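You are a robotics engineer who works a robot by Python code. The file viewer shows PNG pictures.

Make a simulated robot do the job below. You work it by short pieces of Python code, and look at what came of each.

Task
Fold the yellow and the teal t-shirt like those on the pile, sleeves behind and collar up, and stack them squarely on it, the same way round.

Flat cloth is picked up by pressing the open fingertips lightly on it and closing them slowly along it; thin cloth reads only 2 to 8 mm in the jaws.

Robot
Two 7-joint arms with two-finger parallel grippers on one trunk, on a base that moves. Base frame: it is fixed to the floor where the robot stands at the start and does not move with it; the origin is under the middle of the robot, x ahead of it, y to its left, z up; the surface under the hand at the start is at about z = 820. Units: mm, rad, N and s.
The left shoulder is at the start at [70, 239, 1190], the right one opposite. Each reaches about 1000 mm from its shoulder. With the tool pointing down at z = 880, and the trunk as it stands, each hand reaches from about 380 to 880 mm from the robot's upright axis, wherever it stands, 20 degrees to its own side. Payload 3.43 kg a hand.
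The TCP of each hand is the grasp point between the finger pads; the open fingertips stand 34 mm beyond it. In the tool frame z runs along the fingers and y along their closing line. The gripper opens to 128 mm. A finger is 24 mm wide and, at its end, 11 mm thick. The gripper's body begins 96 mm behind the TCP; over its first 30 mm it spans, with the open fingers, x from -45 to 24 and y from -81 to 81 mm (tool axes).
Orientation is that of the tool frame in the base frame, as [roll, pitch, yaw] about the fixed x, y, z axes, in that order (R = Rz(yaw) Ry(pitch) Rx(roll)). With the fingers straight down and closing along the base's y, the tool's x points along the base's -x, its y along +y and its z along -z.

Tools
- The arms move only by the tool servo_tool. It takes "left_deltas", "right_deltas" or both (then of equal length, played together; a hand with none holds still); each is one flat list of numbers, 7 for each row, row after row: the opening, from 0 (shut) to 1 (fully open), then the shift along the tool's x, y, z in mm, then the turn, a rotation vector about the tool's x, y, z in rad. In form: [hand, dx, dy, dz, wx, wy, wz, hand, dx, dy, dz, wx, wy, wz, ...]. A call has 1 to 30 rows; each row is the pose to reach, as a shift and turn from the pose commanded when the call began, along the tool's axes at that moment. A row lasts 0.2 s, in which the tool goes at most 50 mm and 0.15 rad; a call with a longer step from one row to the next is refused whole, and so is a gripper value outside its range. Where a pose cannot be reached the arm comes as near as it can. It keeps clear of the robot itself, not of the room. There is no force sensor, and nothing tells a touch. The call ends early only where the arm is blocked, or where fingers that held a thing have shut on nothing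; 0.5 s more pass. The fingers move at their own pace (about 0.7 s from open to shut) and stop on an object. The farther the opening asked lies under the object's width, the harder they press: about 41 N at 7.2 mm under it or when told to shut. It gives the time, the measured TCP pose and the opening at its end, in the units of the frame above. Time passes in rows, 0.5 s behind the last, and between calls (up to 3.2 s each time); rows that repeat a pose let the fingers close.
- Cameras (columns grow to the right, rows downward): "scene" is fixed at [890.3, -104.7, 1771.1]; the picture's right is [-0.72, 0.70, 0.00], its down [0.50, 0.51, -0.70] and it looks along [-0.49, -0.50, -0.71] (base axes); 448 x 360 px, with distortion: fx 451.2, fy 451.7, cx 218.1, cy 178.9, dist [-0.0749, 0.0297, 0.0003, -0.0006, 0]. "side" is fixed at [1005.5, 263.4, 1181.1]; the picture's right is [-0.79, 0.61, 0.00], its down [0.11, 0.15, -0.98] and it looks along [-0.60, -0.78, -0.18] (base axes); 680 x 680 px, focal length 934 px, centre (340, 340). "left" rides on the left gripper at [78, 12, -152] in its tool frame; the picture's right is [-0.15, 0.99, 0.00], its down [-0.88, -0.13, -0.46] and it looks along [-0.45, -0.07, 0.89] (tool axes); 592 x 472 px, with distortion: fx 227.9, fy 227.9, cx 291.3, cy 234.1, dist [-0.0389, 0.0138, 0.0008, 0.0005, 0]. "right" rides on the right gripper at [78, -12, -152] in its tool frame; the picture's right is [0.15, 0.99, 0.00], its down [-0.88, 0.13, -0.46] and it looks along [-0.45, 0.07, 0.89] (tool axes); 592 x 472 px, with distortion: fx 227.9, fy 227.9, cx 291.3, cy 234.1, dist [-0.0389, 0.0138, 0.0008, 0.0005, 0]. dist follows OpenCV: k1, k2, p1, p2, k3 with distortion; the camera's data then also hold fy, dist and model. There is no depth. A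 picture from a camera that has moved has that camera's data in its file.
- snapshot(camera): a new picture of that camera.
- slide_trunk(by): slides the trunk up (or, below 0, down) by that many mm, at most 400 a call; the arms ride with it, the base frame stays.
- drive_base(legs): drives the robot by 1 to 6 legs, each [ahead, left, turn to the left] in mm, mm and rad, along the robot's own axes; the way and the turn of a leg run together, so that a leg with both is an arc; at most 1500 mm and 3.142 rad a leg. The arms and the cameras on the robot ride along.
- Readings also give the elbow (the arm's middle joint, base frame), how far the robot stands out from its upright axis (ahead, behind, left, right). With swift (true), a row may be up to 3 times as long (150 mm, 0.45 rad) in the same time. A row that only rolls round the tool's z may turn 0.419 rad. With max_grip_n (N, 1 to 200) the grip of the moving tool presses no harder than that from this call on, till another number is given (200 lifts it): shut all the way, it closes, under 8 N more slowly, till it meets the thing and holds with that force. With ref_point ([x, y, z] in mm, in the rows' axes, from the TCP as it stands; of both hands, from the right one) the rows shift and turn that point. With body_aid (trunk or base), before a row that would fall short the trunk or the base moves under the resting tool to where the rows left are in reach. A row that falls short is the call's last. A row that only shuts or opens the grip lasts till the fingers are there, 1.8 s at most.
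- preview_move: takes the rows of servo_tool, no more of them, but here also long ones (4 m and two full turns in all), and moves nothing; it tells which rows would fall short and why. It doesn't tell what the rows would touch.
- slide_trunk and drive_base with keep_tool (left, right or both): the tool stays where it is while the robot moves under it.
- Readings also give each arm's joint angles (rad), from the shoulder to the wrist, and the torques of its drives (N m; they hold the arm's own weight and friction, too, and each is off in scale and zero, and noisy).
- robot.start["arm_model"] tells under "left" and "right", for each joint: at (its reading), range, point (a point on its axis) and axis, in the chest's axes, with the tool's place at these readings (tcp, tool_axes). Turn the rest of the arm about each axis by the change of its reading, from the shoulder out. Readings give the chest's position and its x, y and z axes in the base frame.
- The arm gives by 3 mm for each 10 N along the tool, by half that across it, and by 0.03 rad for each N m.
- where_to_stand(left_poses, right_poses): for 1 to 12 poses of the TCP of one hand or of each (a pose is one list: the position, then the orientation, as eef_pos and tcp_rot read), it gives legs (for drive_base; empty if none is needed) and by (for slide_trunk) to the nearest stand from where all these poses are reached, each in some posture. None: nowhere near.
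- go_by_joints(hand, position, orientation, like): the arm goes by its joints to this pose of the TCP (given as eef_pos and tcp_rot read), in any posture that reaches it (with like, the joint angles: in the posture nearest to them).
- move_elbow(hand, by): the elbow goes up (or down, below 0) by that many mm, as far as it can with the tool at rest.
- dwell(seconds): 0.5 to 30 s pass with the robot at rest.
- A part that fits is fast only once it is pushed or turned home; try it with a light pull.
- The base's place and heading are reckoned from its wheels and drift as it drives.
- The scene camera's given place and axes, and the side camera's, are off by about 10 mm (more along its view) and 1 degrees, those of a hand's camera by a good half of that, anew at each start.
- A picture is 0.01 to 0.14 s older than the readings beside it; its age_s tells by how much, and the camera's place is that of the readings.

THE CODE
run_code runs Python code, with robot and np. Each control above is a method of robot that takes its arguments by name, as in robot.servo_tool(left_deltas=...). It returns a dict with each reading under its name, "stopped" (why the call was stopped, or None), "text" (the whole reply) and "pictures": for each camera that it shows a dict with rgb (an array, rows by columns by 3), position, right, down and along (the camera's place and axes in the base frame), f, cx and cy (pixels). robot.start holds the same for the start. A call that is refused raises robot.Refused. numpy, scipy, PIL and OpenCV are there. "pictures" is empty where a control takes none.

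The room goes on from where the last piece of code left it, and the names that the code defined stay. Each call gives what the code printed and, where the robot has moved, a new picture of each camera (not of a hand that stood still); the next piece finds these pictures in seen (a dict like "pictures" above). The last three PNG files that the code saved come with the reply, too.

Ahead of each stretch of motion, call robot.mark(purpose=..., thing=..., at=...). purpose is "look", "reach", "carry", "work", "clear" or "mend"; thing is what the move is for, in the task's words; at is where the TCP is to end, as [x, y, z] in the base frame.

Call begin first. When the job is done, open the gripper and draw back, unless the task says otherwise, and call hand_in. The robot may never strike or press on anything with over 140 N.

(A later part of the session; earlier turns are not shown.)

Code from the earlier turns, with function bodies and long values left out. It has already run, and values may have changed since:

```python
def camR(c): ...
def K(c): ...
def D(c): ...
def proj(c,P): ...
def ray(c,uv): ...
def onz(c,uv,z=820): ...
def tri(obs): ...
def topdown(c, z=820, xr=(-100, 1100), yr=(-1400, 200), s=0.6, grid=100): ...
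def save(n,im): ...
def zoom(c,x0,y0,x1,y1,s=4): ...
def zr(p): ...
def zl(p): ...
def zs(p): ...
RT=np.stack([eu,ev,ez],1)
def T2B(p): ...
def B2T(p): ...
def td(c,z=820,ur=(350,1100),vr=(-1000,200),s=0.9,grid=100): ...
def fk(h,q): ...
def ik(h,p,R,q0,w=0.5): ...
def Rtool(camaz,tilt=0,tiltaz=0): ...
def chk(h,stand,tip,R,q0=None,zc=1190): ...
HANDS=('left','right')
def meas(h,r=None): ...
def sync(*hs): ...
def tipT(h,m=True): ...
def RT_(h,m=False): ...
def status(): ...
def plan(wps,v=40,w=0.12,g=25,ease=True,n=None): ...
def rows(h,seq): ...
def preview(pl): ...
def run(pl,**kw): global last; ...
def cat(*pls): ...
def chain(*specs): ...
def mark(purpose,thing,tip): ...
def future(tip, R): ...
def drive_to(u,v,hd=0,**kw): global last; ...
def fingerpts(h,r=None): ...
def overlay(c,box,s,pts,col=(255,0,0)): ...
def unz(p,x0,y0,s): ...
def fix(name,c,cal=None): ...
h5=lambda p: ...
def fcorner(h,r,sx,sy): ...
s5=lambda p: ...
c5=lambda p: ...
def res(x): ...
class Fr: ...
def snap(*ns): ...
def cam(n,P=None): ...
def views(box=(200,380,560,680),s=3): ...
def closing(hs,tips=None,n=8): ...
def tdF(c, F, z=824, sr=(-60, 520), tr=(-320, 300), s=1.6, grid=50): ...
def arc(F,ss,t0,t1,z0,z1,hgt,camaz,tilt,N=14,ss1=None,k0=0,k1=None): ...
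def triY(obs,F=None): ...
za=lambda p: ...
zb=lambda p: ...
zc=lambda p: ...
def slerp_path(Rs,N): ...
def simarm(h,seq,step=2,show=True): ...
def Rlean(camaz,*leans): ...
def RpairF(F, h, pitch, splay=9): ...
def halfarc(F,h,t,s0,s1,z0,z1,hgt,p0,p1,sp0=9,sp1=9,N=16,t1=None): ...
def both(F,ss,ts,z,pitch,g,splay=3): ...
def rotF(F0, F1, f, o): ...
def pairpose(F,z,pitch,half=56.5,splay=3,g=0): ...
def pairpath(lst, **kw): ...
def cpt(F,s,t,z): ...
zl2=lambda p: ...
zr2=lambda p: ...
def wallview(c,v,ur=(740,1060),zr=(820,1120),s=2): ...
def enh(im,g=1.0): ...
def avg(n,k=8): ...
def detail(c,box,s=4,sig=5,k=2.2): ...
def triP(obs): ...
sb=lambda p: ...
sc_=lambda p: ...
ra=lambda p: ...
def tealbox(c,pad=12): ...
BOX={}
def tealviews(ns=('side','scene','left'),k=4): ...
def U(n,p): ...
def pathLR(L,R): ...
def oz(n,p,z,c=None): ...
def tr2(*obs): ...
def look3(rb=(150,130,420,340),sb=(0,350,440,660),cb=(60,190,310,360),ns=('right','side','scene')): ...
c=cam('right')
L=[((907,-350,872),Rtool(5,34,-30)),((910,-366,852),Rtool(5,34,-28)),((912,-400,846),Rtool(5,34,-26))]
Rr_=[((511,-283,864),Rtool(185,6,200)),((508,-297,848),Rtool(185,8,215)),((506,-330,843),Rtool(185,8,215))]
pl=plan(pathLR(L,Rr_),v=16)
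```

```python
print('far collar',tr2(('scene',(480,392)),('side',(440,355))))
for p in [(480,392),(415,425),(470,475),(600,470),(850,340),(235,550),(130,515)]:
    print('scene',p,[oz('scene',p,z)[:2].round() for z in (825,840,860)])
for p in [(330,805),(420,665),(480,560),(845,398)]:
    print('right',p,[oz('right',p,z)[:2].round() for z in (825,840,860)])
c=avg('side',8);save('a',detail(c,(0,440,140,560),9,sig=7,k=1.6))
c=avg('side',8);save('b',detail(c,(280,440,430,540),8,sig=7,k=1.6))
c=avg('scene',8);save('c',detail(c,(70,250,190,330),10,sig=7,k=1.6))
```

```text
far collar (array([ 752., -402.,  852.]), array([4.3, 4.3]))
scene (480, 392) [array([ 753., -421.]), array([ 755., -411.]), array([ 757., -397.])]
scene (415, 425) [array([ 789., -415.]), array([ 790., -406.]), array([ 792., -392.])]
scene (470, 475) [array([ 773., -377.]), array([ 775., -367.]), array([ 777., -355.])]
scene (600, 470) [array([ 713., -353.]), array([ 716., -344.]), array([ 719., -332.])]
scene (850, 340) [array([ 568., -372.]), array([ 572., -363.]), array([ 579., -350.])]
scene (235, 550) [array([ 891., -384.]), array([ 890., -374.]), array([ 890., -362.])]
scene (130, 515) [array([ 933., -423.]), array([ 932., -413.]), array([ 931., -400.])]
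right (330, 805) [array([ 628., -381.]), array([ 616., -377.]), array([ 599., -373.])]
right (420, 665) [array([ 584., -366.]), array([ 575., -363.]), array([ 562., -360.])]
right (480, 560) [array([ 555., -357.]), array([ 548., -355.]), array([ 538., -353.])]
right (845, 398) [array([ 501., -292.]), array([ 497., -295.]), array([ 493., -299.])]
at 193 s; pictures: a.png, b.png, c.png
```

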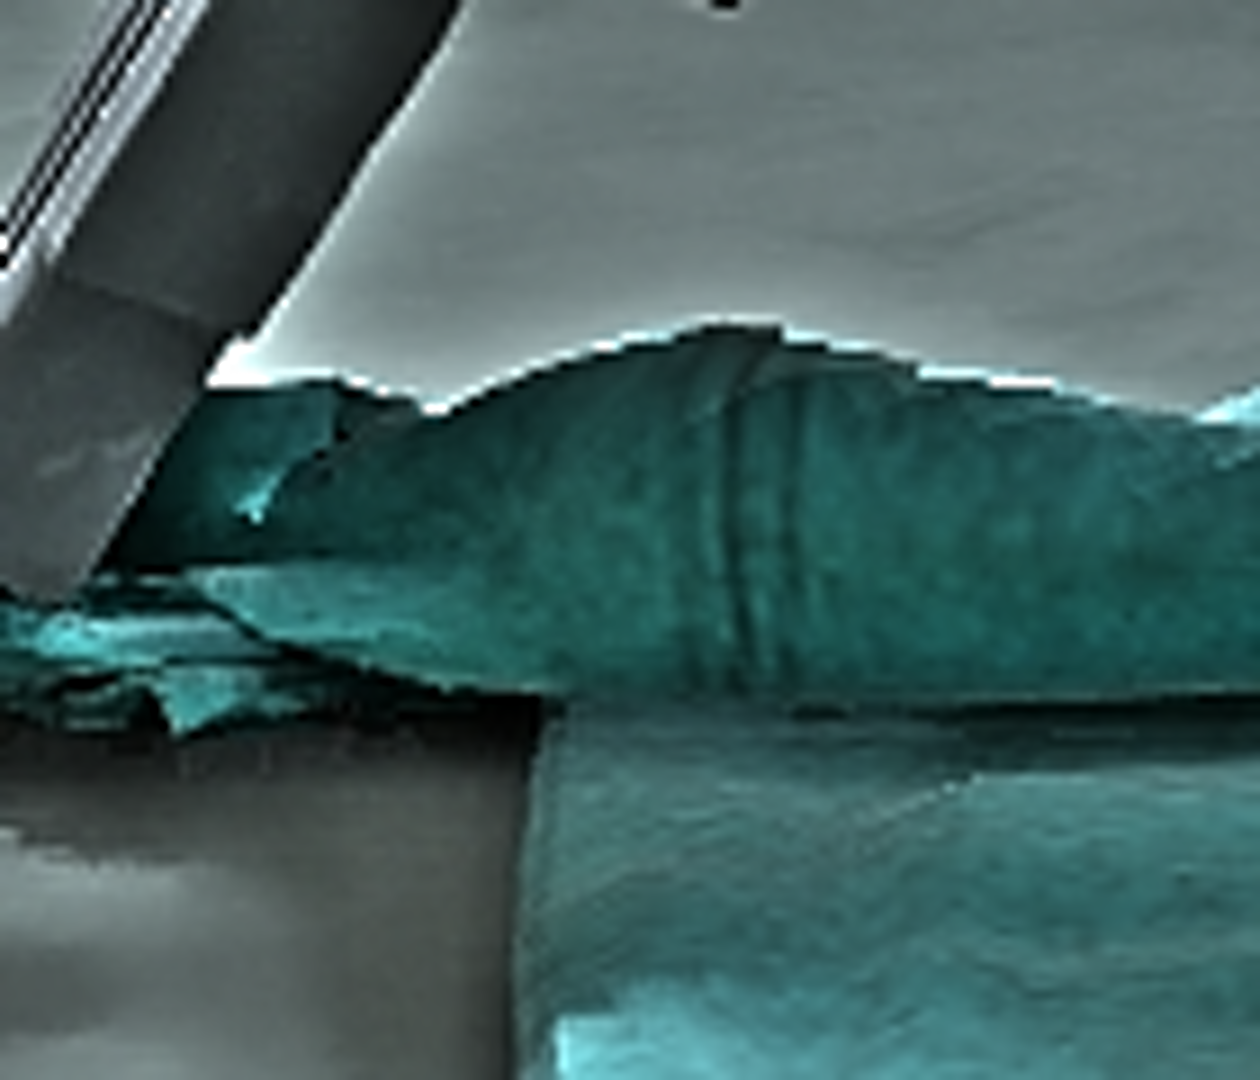

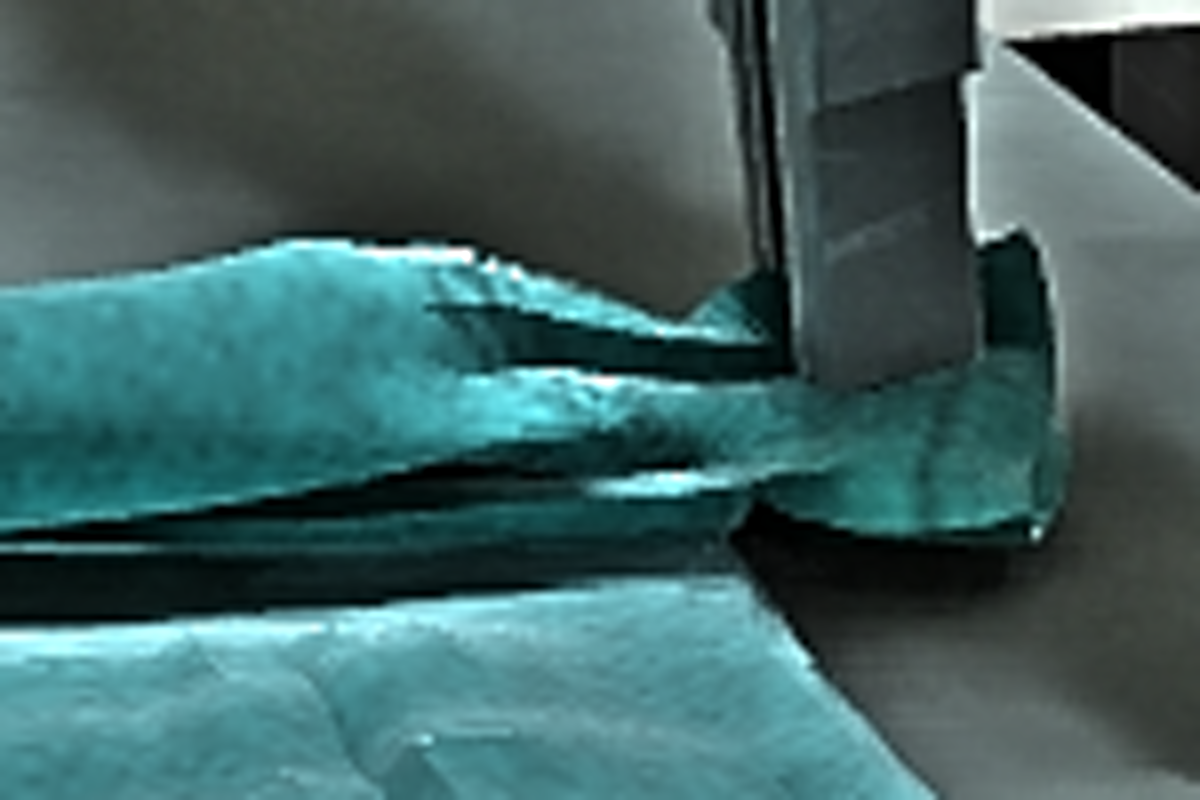

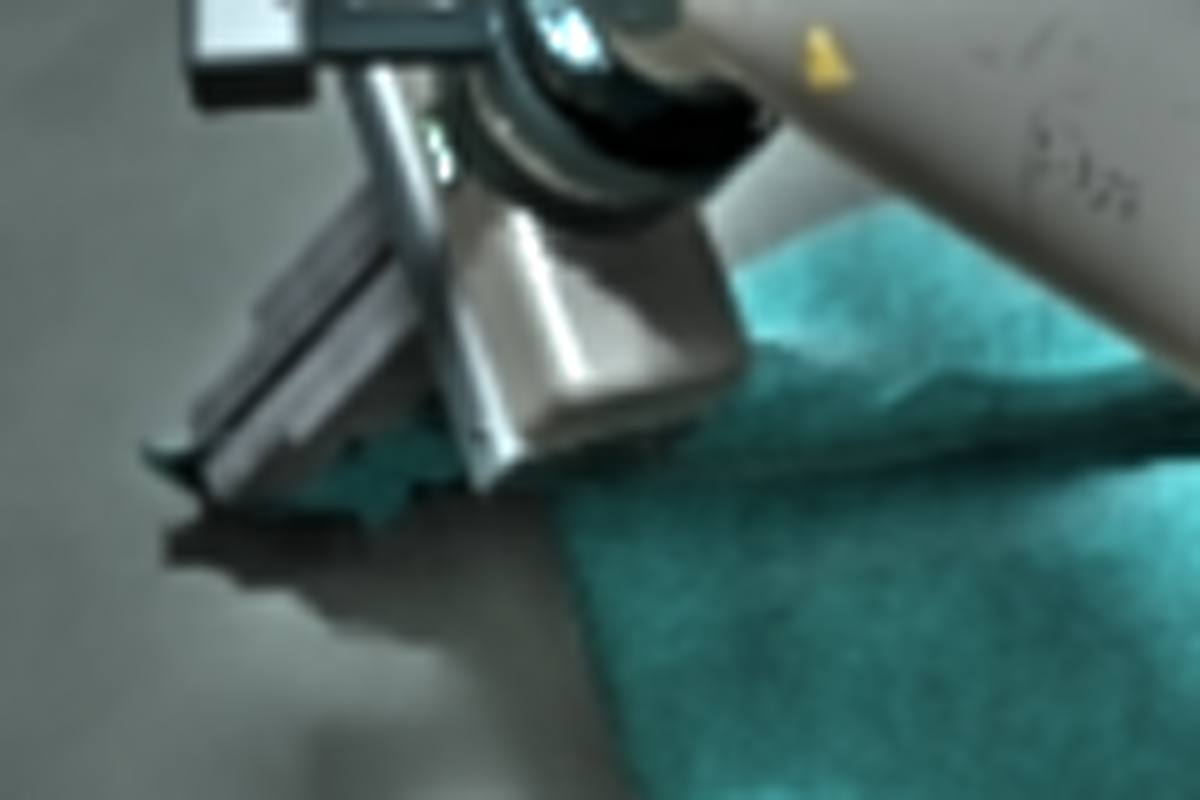

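```python
zl=RT_('left')[:,2];zr=RT_('right')[:,2]
pL=tipT('left');pR=tipT('right');print(pL,pR)
RLh=Rtool(-2,10,0);RRh=Rtool(178,0,0)
rel=({'left':[(pL+[0,0,3],None,22)],'right':[(pR+[0,0,3],None,22)]},dict(n=2,ease=False))
go=({'left':[(pL-zl*55,None,26),((870,-290,930),Rtool(2,22,-15),36),((835,-162,895),RLh,36)],
     'right':[(pR-zr*55,None,26),((535,-250,925),Rtool(181,4,200),36),((572,-150,895),RRh,36)]},dict(v=40))
dn=({'left':[((835,-162,820),None,0)],'right':[((572,-150,820),None,0)]},dict(v=40,g=100))
up=({'left':[((835,-200,960),Rtool(-2,16,-40),0),((835,-330,1120),Rtool(-2,30,-62),0),((835,-470,1240),Rtool(-2,42,-68),0),((835,-600,1285),Rtool(-2,50,-70),0)],
     'right':[((572,-190,960),Rtool(178,8,-90),0),((572,-320,1120),Rtool(178,15,-90),0),((572,-460,1240),Rtool(178,15,-90),0),((572,-590,1285),Rtool(178,12,-90),0)]},dict(v=45))
pl=chain(rel,go,dn,up);print(len(pl['left']))
simarm('left',pl['left'],step=3);simarm('right',pl['right'],step=3)
```

```text
[ 911.92 -400.94  846.84] [ 506.14 -330.87  843.14]
30
[ 912. -400.  848.] e 0.0 elb [ 601.  -52. 1133.] wr [ 776. -334. 1072.] [ 1.44  0.07 -1.7   1.17  1.07 -0.95 -1.77]
[ 884. -385.  893.] e 0.0 elb [ 603.  -18. 1163.] wr [ 749. -320. 1118.] [ 1.51  0.15 -1.68  1.36  1.07 -1.04 -1.68]
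[ 868. -282.  928.] e 0.0 elb [ 597.   30. 1204.] wr [ 773. -258. 1180.] [ 1.6   0.26 -1.67  1.39  1.32 -1.26 -1.93]
[ 840. -179.  900.] e 0.0 elb [ 581.   91. 1198.] wr [ 786. -175. 1164.] [ 1.59  0.41 -1.69  1.43  1.44 -1.35 -2.13]
[ 835. -162.  820.] e 0.0 elb [ 578.   94. 1156.] wr [ 788. -162. 1086.] [ 1.49  0.42 -1.74  1.39  1.38 -1.27 -2.16]
[ 835. -190.  921.] e 0.0 elb [ 573.  112. 1199.] wr [ 781. -155. 1184.] [ 1.59  0.46 -1.63  1.47  1.49 -1.3  -2.15]
[ 835. -255. 1027.] e 0.0 elb [ 577.   95. 1238.] wr [ 775. -176. 1278.] [ 1.68  0.42 -1.51  1.45  1.61 -1.31 -2.14]
[ 835. -335. 1125.] e 0.0 elb [ 585.   54. 1270.] wr [ 771. -214. 1357.] [ 1.74  0.32 -1.4   1.36  1.7  -1.29 -2.11]
[ 835. -432. 1207.] e 0.0 elb [ 590.  -14. 1300.] wr [ 768. -277. 1418.] [ 1.81  0.16 -1.33  1.19  1.75 -1.24 -2.1 ]
[ 835. -541. 1265.] e 0.0 elb [ 583. -106. 1320.] wr [ 766. -358. 1451.] [ 1.85 -0.06 -1.27  0.94  1.76 -1.16 -2.13]
[ 835. -600. 1285.] e 0.0 elb [ 568. -163. 1327.] wr [ 764. -406. 1459.] [ 1.87 -0.19 -1.24  0.75  1.78 -1.12 -2.19]
[ 506. -330.  845.] e 0.0 elb [ 595. -609. 1257.] wr [ 537. -309. 1112.] [ 1.76  0.25 -2.03  2.14  1.64 -1.18  1.72]
[ 513. -324.  898.] e 0.0 elb [ 587. -614. 1293.] wr [ 544. -303. 1166.] [ 1.84  0.27 -1.95  2.14  1.77 -1.23  1.68]
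[ 537. -244.  923.] e 0.0 elb [ 591. -555. 1306.] wr [ 554. -238. 1193.] [ 1.86  0.13 -1.88  1.99  1.8  -1.22  1.75]
[ 567. -163.  899.] e 0.0 elb [ 594. -480. 1284.] wr [ 569. -163. 1169.] [ 1.81 -0.04 -1.89  1.77  1.76 -1.2   1.77]
[ 572. -150.  820.] e 0.0 elb [ 598. -456. 1231.] wr [ 572. -150. 1090.] [ 1.69 -0.1  -1.99  1.7   1.64 -1.13  1.8 ]
[ 572. -179.  921.] e 0.0 elb [ 588. -470. 1303.] wr [ 572. -152. 1190.] [ 1.85 -0.07 -1.88  1.74  1.82 -1.31  1.75]
[ 572. -245. 1027.] e 0.0 elb [ 567. -522. 1373.] wr [ 572. -193. 1292.] [ 2.02  0.06 -1.8   1.81  1.99 -1.48  1.68]
[ 572. -325. 1125.] e 0.0 elb [ 534. -589. 1426.] wr [ 572. -256. 1385.] [ 2.16  0.22 -1.74  1.85  2.11 -1.66  1.58]
[ 572. -422. 1207.] e 0.0 elb [ 489. -679. 1450.] wr [ 572. -352. 1468.] [ 2.27  0.43 -1.69  1.87  2.18 -1.82  1.43]
[ 572. -531. 1265.] e 0.0 elb [ 438. -767. 1441.] wr [ 572. -469. 1527.] [ 2.34  0.66 -1.66  1.84  2.17 -1.99  1.23]
[ 572. -590. 1285.] e 0.0 elb [ 391. -802. 1449.] wr [ 572. -534. 1549.] [ 2.47  0.76 -1.81  1.8   2.17 -1.99  1.05]
at 193 s; pictures: none, as the robot has not moved
```

```python
pl=chain(rel,go);preview(pl)
mark('mend','teal t-shirt hem corners',(835,-162,895))
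run(pl);status()
snap()
for n,f in zip(['left','right'],'ab'):
    c=avg(n,6);b=(120,90,470,340);s=3.5;BOX[n]=(b[0],b[1],s);save(f,detail(c,b,s,sig=7,k=1.5))
c=avg('side',6);b=(0,420,460,680);s=2.7;BOX['side']=(b[0],b[1],s);save('c',detail(c,b,s,sig=7,k=1.5))
```

```text
11 rows; every row is in reach
left tip [ 835.2 -162.3  894.9] cmd [ 835. -162.  895.] w 36.5 z [ 0.18 -0.   -0.98] x [ 0.98 -0.03  0.18] elb [ 575.  102. 1205.] 
    q [1.613, 0.443, -1.721, 1.452, 1.471, -1.347, -2.145] tq [40.03, 0.69, 9.11, -1.92, -0.63, 0.43, -0.3]
right tip [ 572.1 -149.8  894.3] cmd [ 572. -150.  895.] w 36.0 z [-0.   -0.01 -1.  ] x [-1.    0.04  0.  ] elb [ 591. -467. 1282.] 
    q [1.805, -0.08, -1.89, 1.738, 1.758, -1.211, 1.785] tq [23.76, 2.48, 9.3, -1.45, -0.05, -0.03, -0.01]
t 196.6 stopped None chest [ 111. -292. 1192.]
at 197 s; pictures: scene, right, left, side, a.png, b.png, c.png
```

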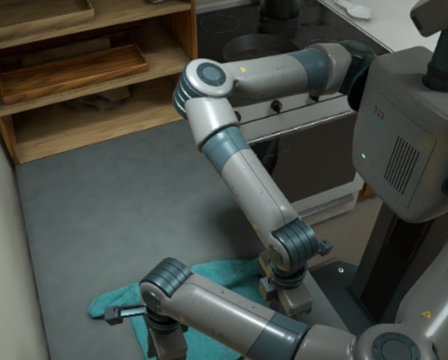

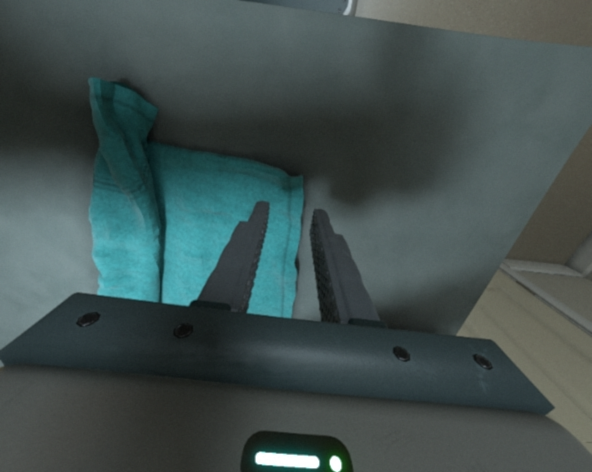

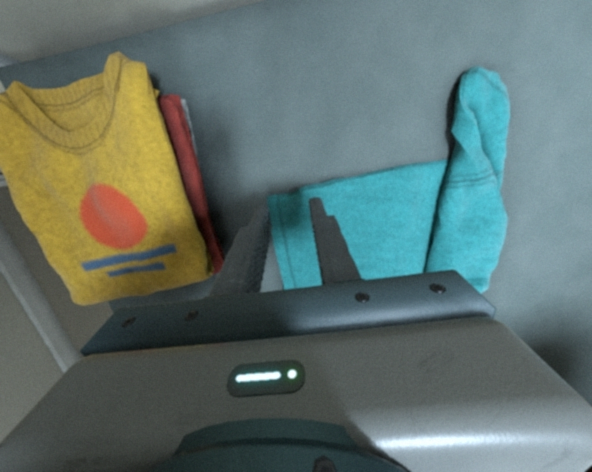

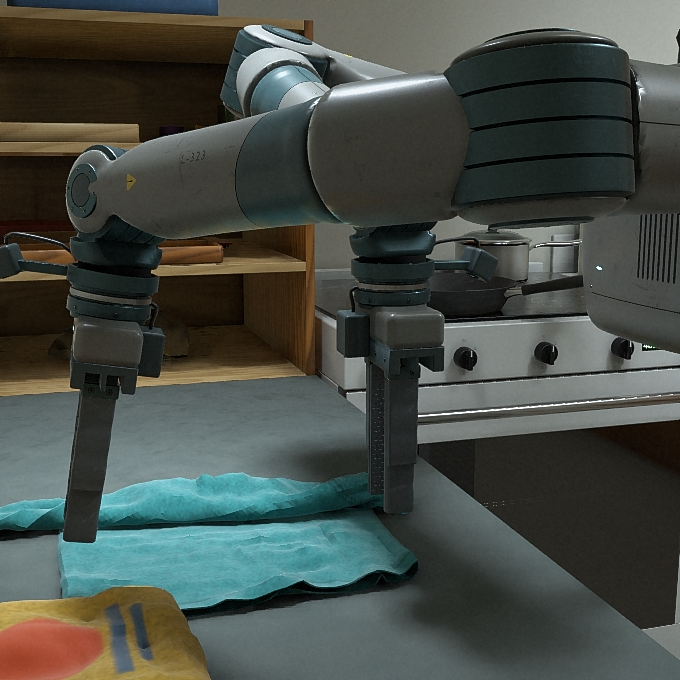

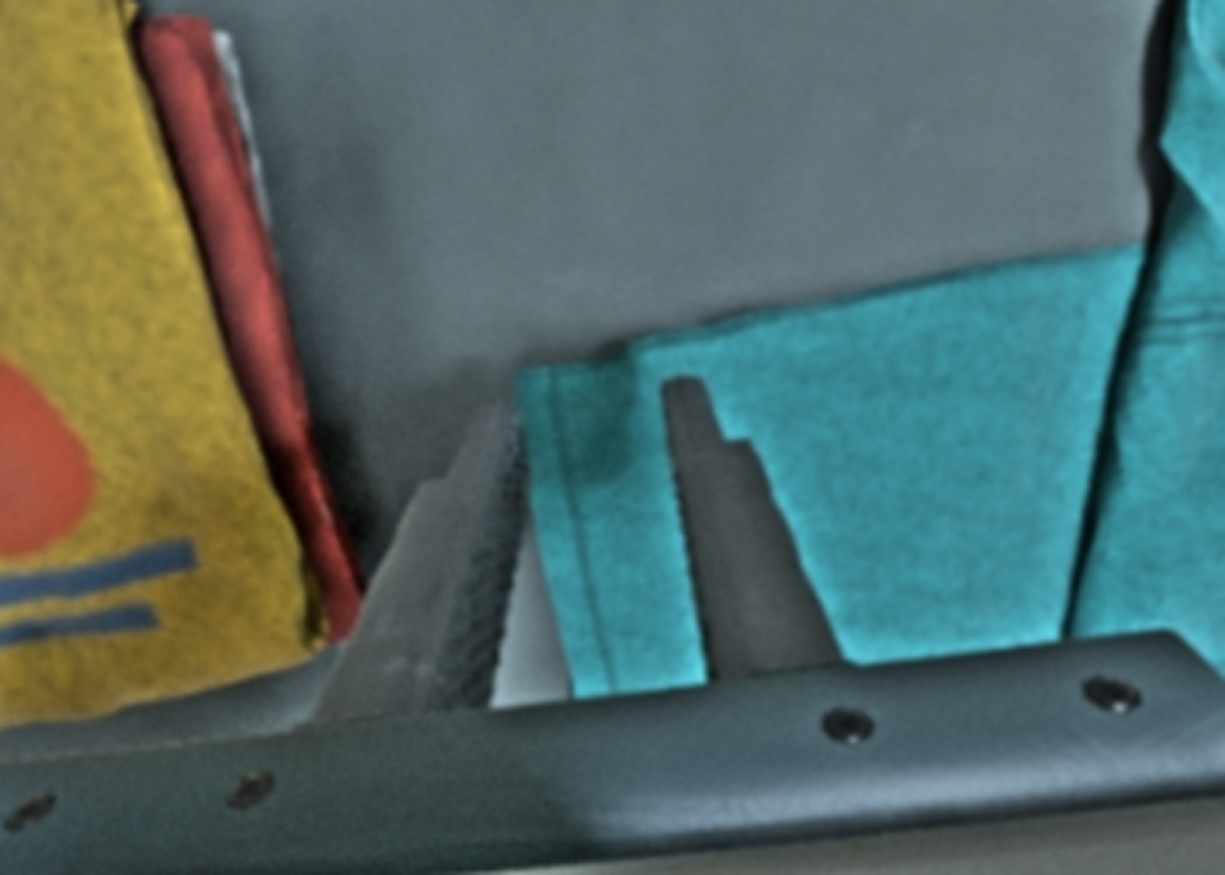

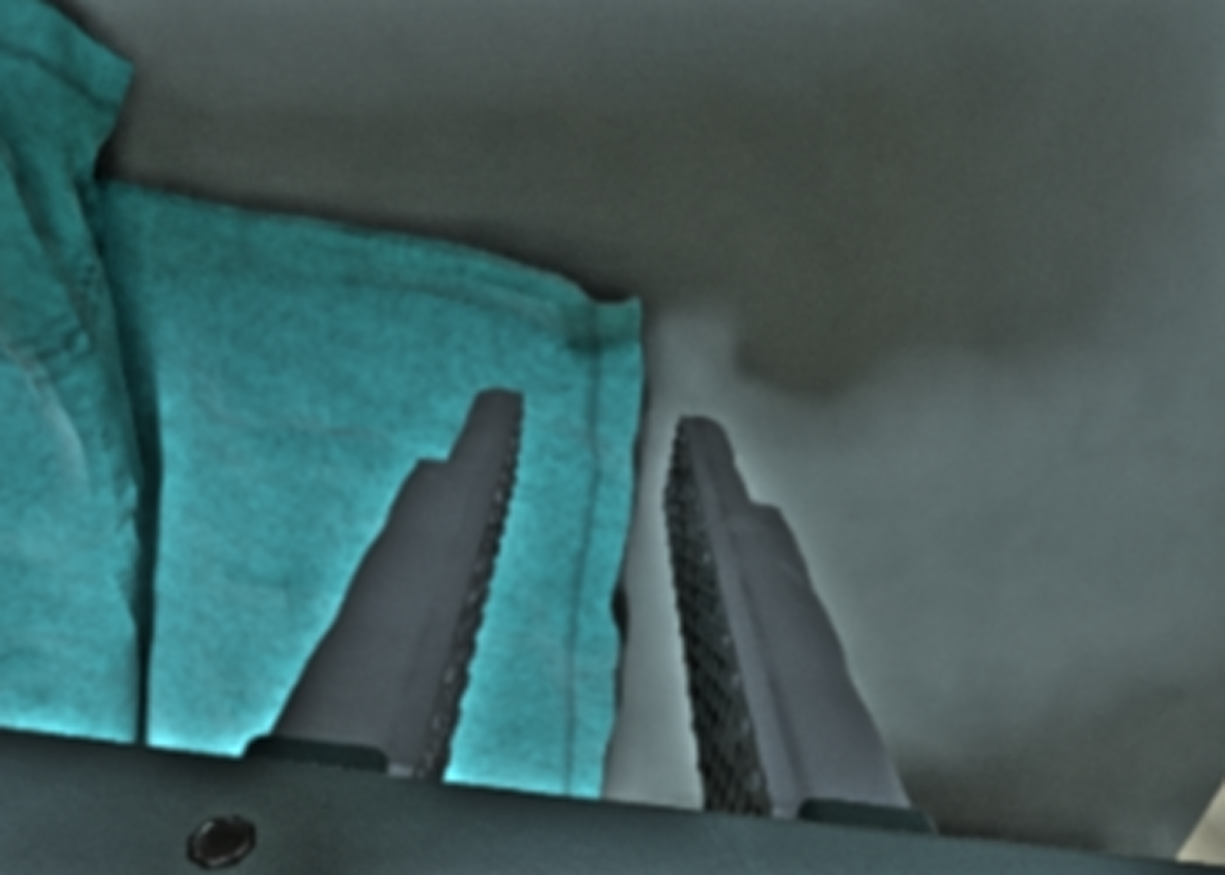

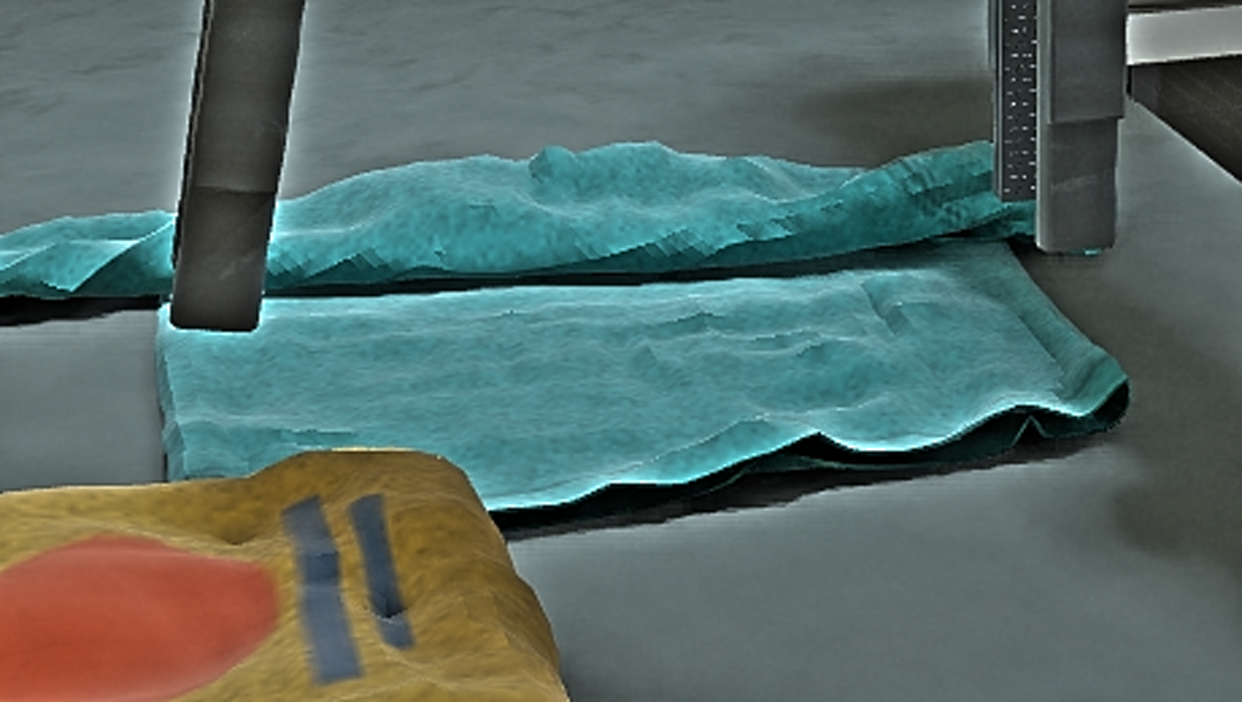

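```python
for p in [(517,372),(535,540),(572,695),(630,345),(1140,245)]:
    print('left',p,[oz('left',p,z)[:2].round(1) for z in (823,830)])
for p in [(640,298),(642,370),(632,520),(615,600),(605,795),(450,245),(110,182)]:
    print('right',p,[oz('right',p,z)[:2].round(1) for z in (823,835,845)])
print(tr2(('right',(640,298)),('side',(1127,378))))
for p in [(1127,378),(1120,425),(1030,407),(1075,437),(820,435),(900,470),(500,520)]:
    d=ray(cam('side'),unz(p,*BOX['side']))[0];o=B2T(cam('side')['position']);d=RT.T@d
    print('side',p,[(o+d*(vv-o[1])/d[1]).round() for vv in (-140,)])
```

```text
left (517, 372) [array([ 846.4, -133.4]), array([ 847.1, -134.5])]
left (535, 540) [array([ 784.8, -127.2]), array([ 787.1, -128.5])]
left (572, 695) [array([ 719.2, -128.6]), array([ 723.2, -129.8])]
left (630, 345) [array([ 848.7, -173.5]), array([ 849.4, -173.6])]
left (1140, 245) [array([ 852.4, -343.8]), array([ 853. , -339.6])]
right (640, 298) [array([ 550.8, -139.5]), array([ 548.3, -140.2]), array([ 546.2, -140.8])]
right (642, 370) [array([ 573.9, -135.8]), array([ 570.3, -136.7]), array([ 567.3, -137.4])]
right (632, 520) [array([ 629.2, -132. ]), array([ 623. , -133.1]), array([ 617.7, -134. ])]
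right (615, 600) [array([ 663.8, -134.1]), array([ 655.9, -135.1]), array([ 649.3, -135.9])]
right (605, 795) [array([ 765.2, -126.5]), array([ 752.4, -127.9]), array([ 741.8, -129. ])]
right (450, 245) [array([ 541.2, -199.3]), array([ 539.1, -197.2]), array([ 537.4, -195.4])]
right (110, 182) [array([ 533.3, -302.1]), array([ 531.6, -295.1]), array([ 530.2, -289.3])]
(array([ 548., -141.,  839.]), array([1., 1.]))
side (1127, 378) [array([ 550., -140.,  840.])]
side (1120, 425) [array([ 552., -140.,  824.])]
side (1030, 407) [array([ 584., -140.,  835.])]
side (1075, 437) [array([ 568., -140.,  822.])]
side (820, 435) [array([ 654., -140.,  835.])]
side (900, 470) [array([ 628., -140.,  819.])]
side (500, 520) [array([ 756., -140.,  822.])]
at 197 s; pictures: none, as the robot has not moved
```

```python
RLh=Rtool(2,3,0);RRh=Rtool(184,0,0)
dn=({'left':[((825,-146,850),RLh,36),((825,-146,819),RLh,36)],'right':[((568,-151.5,850),RRh,36),((568,-151.5,819),RRh,36)]},dict(v=25))
hold=({h:[(None,None,36)] for h in HANDS},dict(n=1))
cl=({'left':[((825,-160,820),None,0)],'right':[((568,-165.5,820),None,0)]},dict(n=7,ease=False))
h2=({h:[(None,None,0)] for h in HANDS},dict(n=1))
pl=chain(dn,hold,cl,h2);preview(pl)
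mark('mend','teal t-shirt hem corners',(825,-160,820))
run(pl);status()
for n,f in zip(['left','right'],'ab'):
    c=avg(n,3);b=(190,130,400,300);s=5;BOX[n]=(b[0],b[1],s);save(f,detail(c,b,s,sig=7,k=1.5))
```

```text
14 rows; every row is in reach
left tip [ 825.4 -158.8  822.6] cmd [ 825. -160.  820.] w 4.2 z [ 0.05 -0.   -1.  ] x [1.   0.04 0.05] elb [ 580.   84. 1159.] 
    q [1.497, 0.398, -1.719, 1.312, 1.503, -1.347, -2.176] tq [36.14, -0.8, 8.51, -0.8, 0.83, 1.33, -0.19]
right tip [ 567.6 -162.5  822.7] cmd [ 568.  -165.5  820. ] w 2.5 z [ 0.    0.01 -1.  ] x [-1.   -0.07 -0.  ] elb [ 599. -471. 1236.] 
    q [1.702, -0.072, -1.984, 1.759, 1.621, -1.126, 1.728] tq [21.72, 1.99, 4.38, -0.1, 0.18, -1.06, -0.06]
t 199.7 stopped None chest [ 110. -291. 1193.]
at 200 s; pictures: scene, right, left, side, a.png, b.png
```

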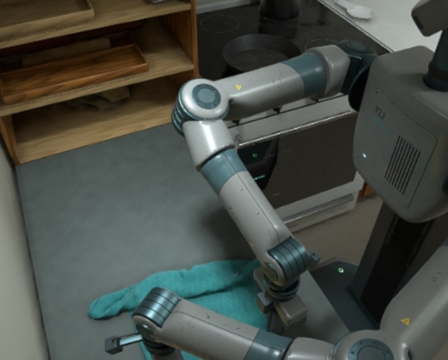

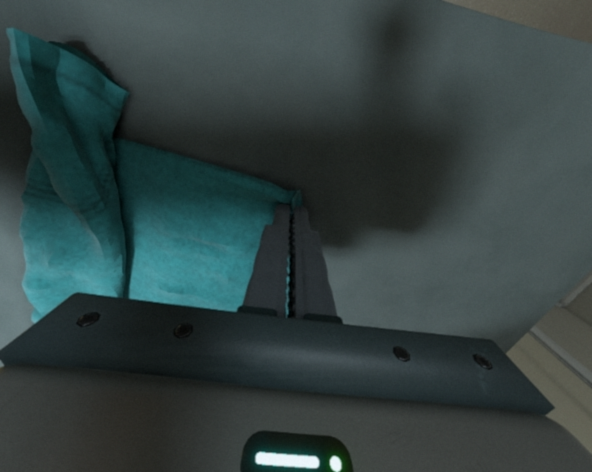

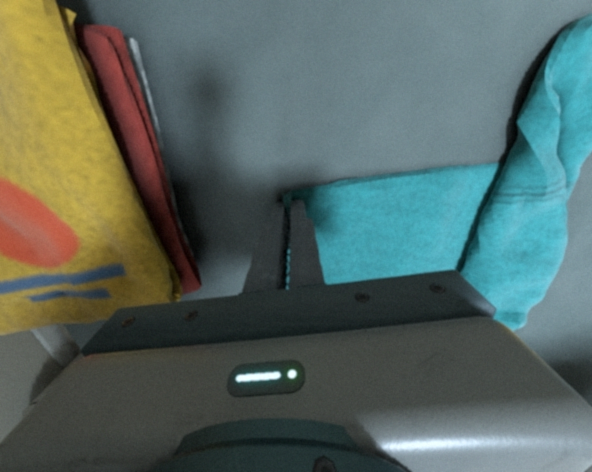

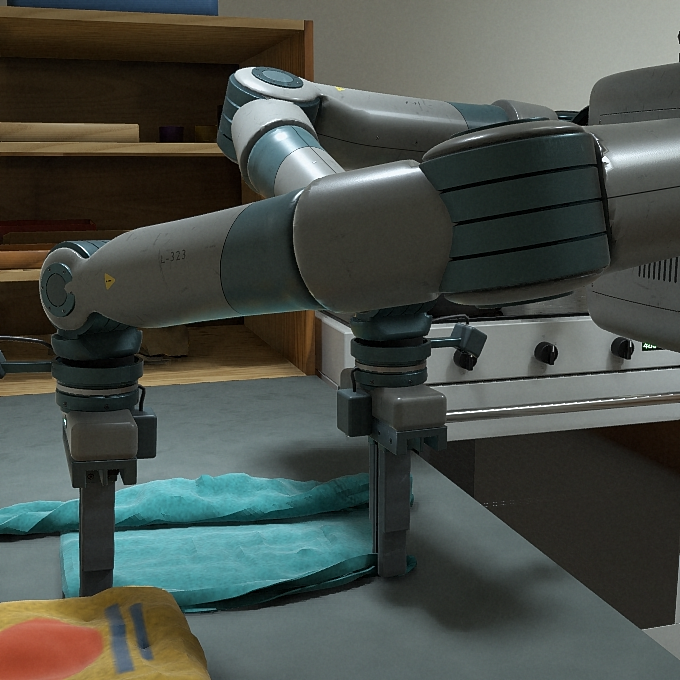

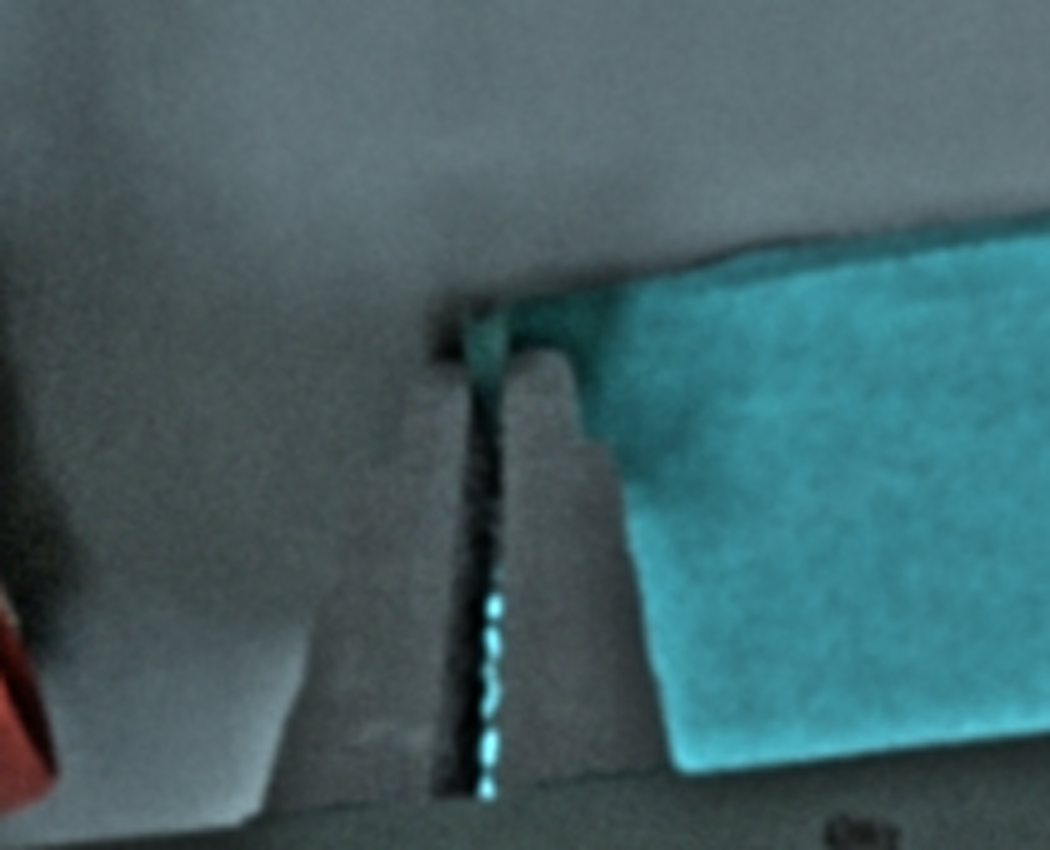

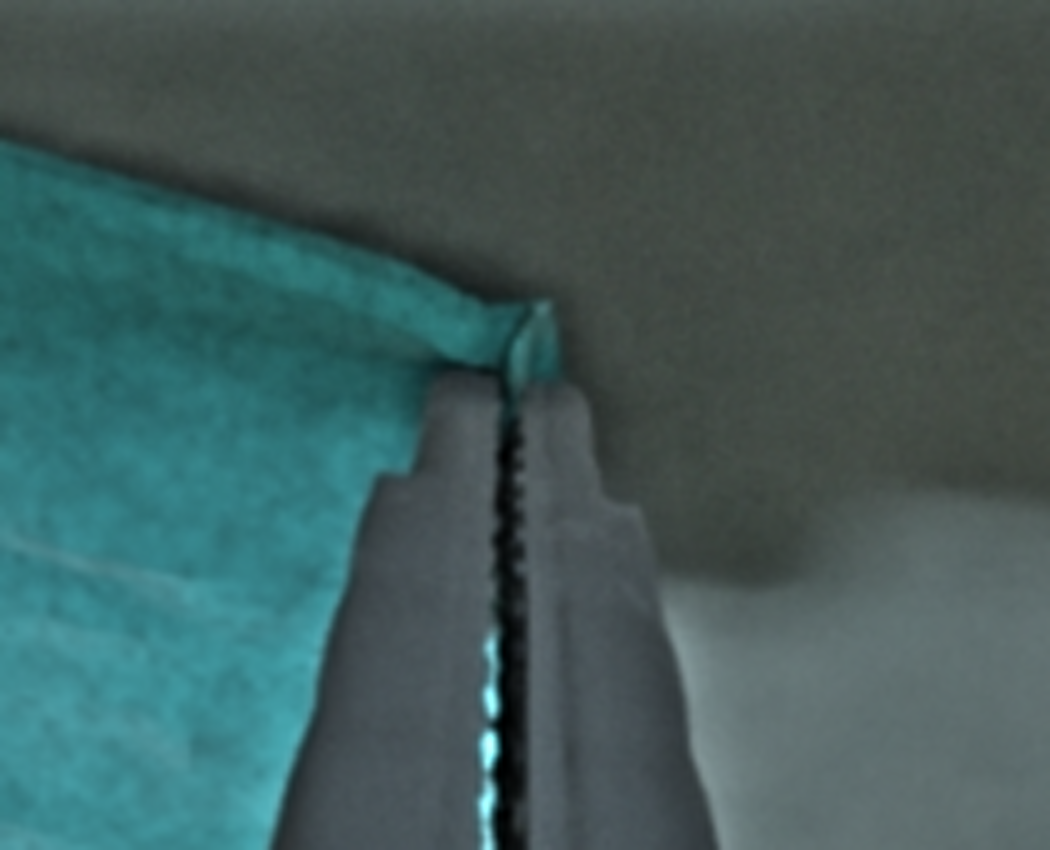

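```python
up=({'left':[((826,-162,850),Rtool(2,4,-20),0),((828,-200,960),Rtool(1,15,-50),0),((829,-320,1120),Rtool(0,29,-66),0),((829,-455,1240),Rtool(0,41,-69),0),((829,-585,1298),Rtool(0,50,-70),0)],
     'right':[((567,-166,850),Rtool(183,2,-90),0),((565,-202,960),Rtool(182,10,-90),0),((564,-320,1120),Rtool(181,18,-90),0),((564,-455,1240),Rtool(180,23,-90),0),((564,-585,1298),Rtool(180,26,-90),0)]},dict(v=38))
pl=chain(up);preview(pl)
simarm('left',pl['left'],step=5);simarm('right',pl['right'],step=5)
```

```text
19 rows; every row is in reach
[ 826. -161.  839.] e 0.0 elb [ 581.   86. 1164.] wr [ 809. -157. 1108.] [ 1.51  0.39 -1.71  1.31  1.52 -1.36 -2.18]
[ 828. -235. 1006.] e 0.0 elb [ 574.  104. 1229.] wr [ 781. -162. 1262.] [ 1.66  0.44 -1.53  1.44  1.63 -1.33 -2.12]
[ 829. -353. 1149.] e 0.0 elb [ 585.   42. 1280.] wr [ 773. -222. 1378.] [ 1.76  0.28 -1.38  1.3   1.75 -1.3  -2.09]
[ 829. -500. 1260.] e 0.0 elb [ 584.  -70. 1322.] wr [ 763. -324. 1454.] [ 1.85  0.02 -1.29  1.03  1.78 -1.2  -2.08]
[ 829. -585. 1298.] e 0.0 elb [ 568. -147. 1335.] wr [ 758. -391. 1472.] [ 1.89 -0.16 -1.25  0.79  1.79 -1.13 -2.13]
[ 567. -166.  839.] e 0.0 elb [ 598. -467. 1247.] wr [ 567. -160. 1108.] [ 1.72 -0.07 -1.97  1.75  1.66 -1.16  1.71]
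[ 565. -236. 1006.] e 0.0 elb [ 570. -504. 1364.] wr [ 565. -179. 1270.] [ 2.    0.02 -1.82  1.81  1.97 -1.47  1.65]
[ 564. -353. 1149.] e 0.0 elb [ 520. -597. 1443.] wr [ 564. -264. 1404.] [ 2.21  0.24 -1.74  1.86  2.15 -1.74  1.51]
[ 564. -500. 1260.] e 0.0 elb [ 444. -705. 1479.] wr [ 564. -390. 1507.] [ 2.4   0.5  -1.78  1.85  2.19 -1.99  1.25]
[ 564. -585. 1298.] e 0.0 elb [ 376. -746. 1507.] wr [ 564. -467. 1541.] [ 2.61  0.6  -2.02  1.83  2.17 -1.99  0.99]
at 200 s; pictures: scene, side
```

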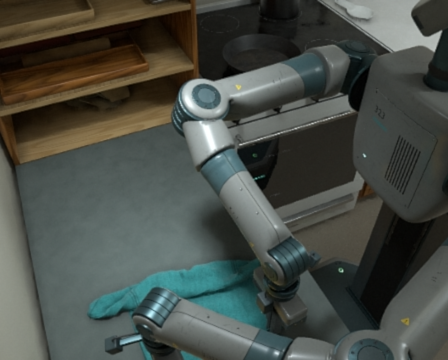

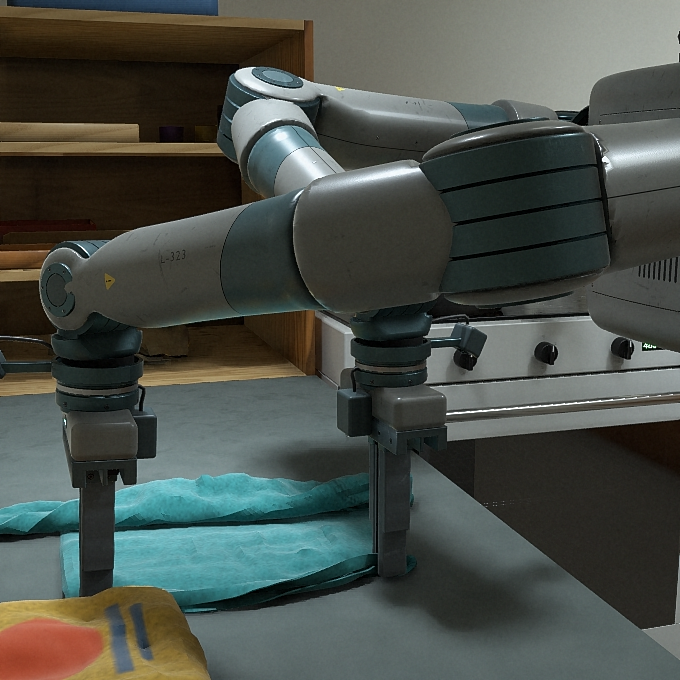

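```python
mark('mend','teal t-shirt',(829,-585,1298))
run(pl);status()
c=avg('side',4);b=(0,120,460,560);s=2.6;BOX['side']=(b[0],b[1],s);save('a',detail(c,b,s,sig=7,k=1.5))
c=avg('scene',4);b=(0,20,300,300);s=4;BOX['scene']=(b[0],b[1],s);save('b',detail(c,b,s,sig=7,k=1.5))
```

```text
left tip [ 828.1 -585.5 1298.7] cmd [ 829. -585. 1298.] w 4.0 z [ 0.26 -0.72 -0.64] x [0.96 0.11 0.26] elb [ 571. -139. 1337.] 
    q [1.892, -0.131, -1.243, 0.857, 1.777, -1.126, -2.094] tq [38.79, 3.3, 9.31, -2.2, 0.07, 1.5, -0.33]
right tip [ 563.3 -586.1 1298. ] cmd [ 564. -585. 1298.] w 2.2 z [-0.   -0.44 -0.9 ] x [-1. -0.  0.] elb [ 371. -746. 1512.] 
    q [2.63, 0.59, -2.032, 1.836, 2.187, -1.979, 0.993] tq [15.74, -6.42, 6.31, -5.82, -0.27, -0.49, -0.1]
t 205.0 stopped None chest [ 110. -295. 1194.]
at 206 s; pictures: scene, right, left, side, a.png, b.png
```

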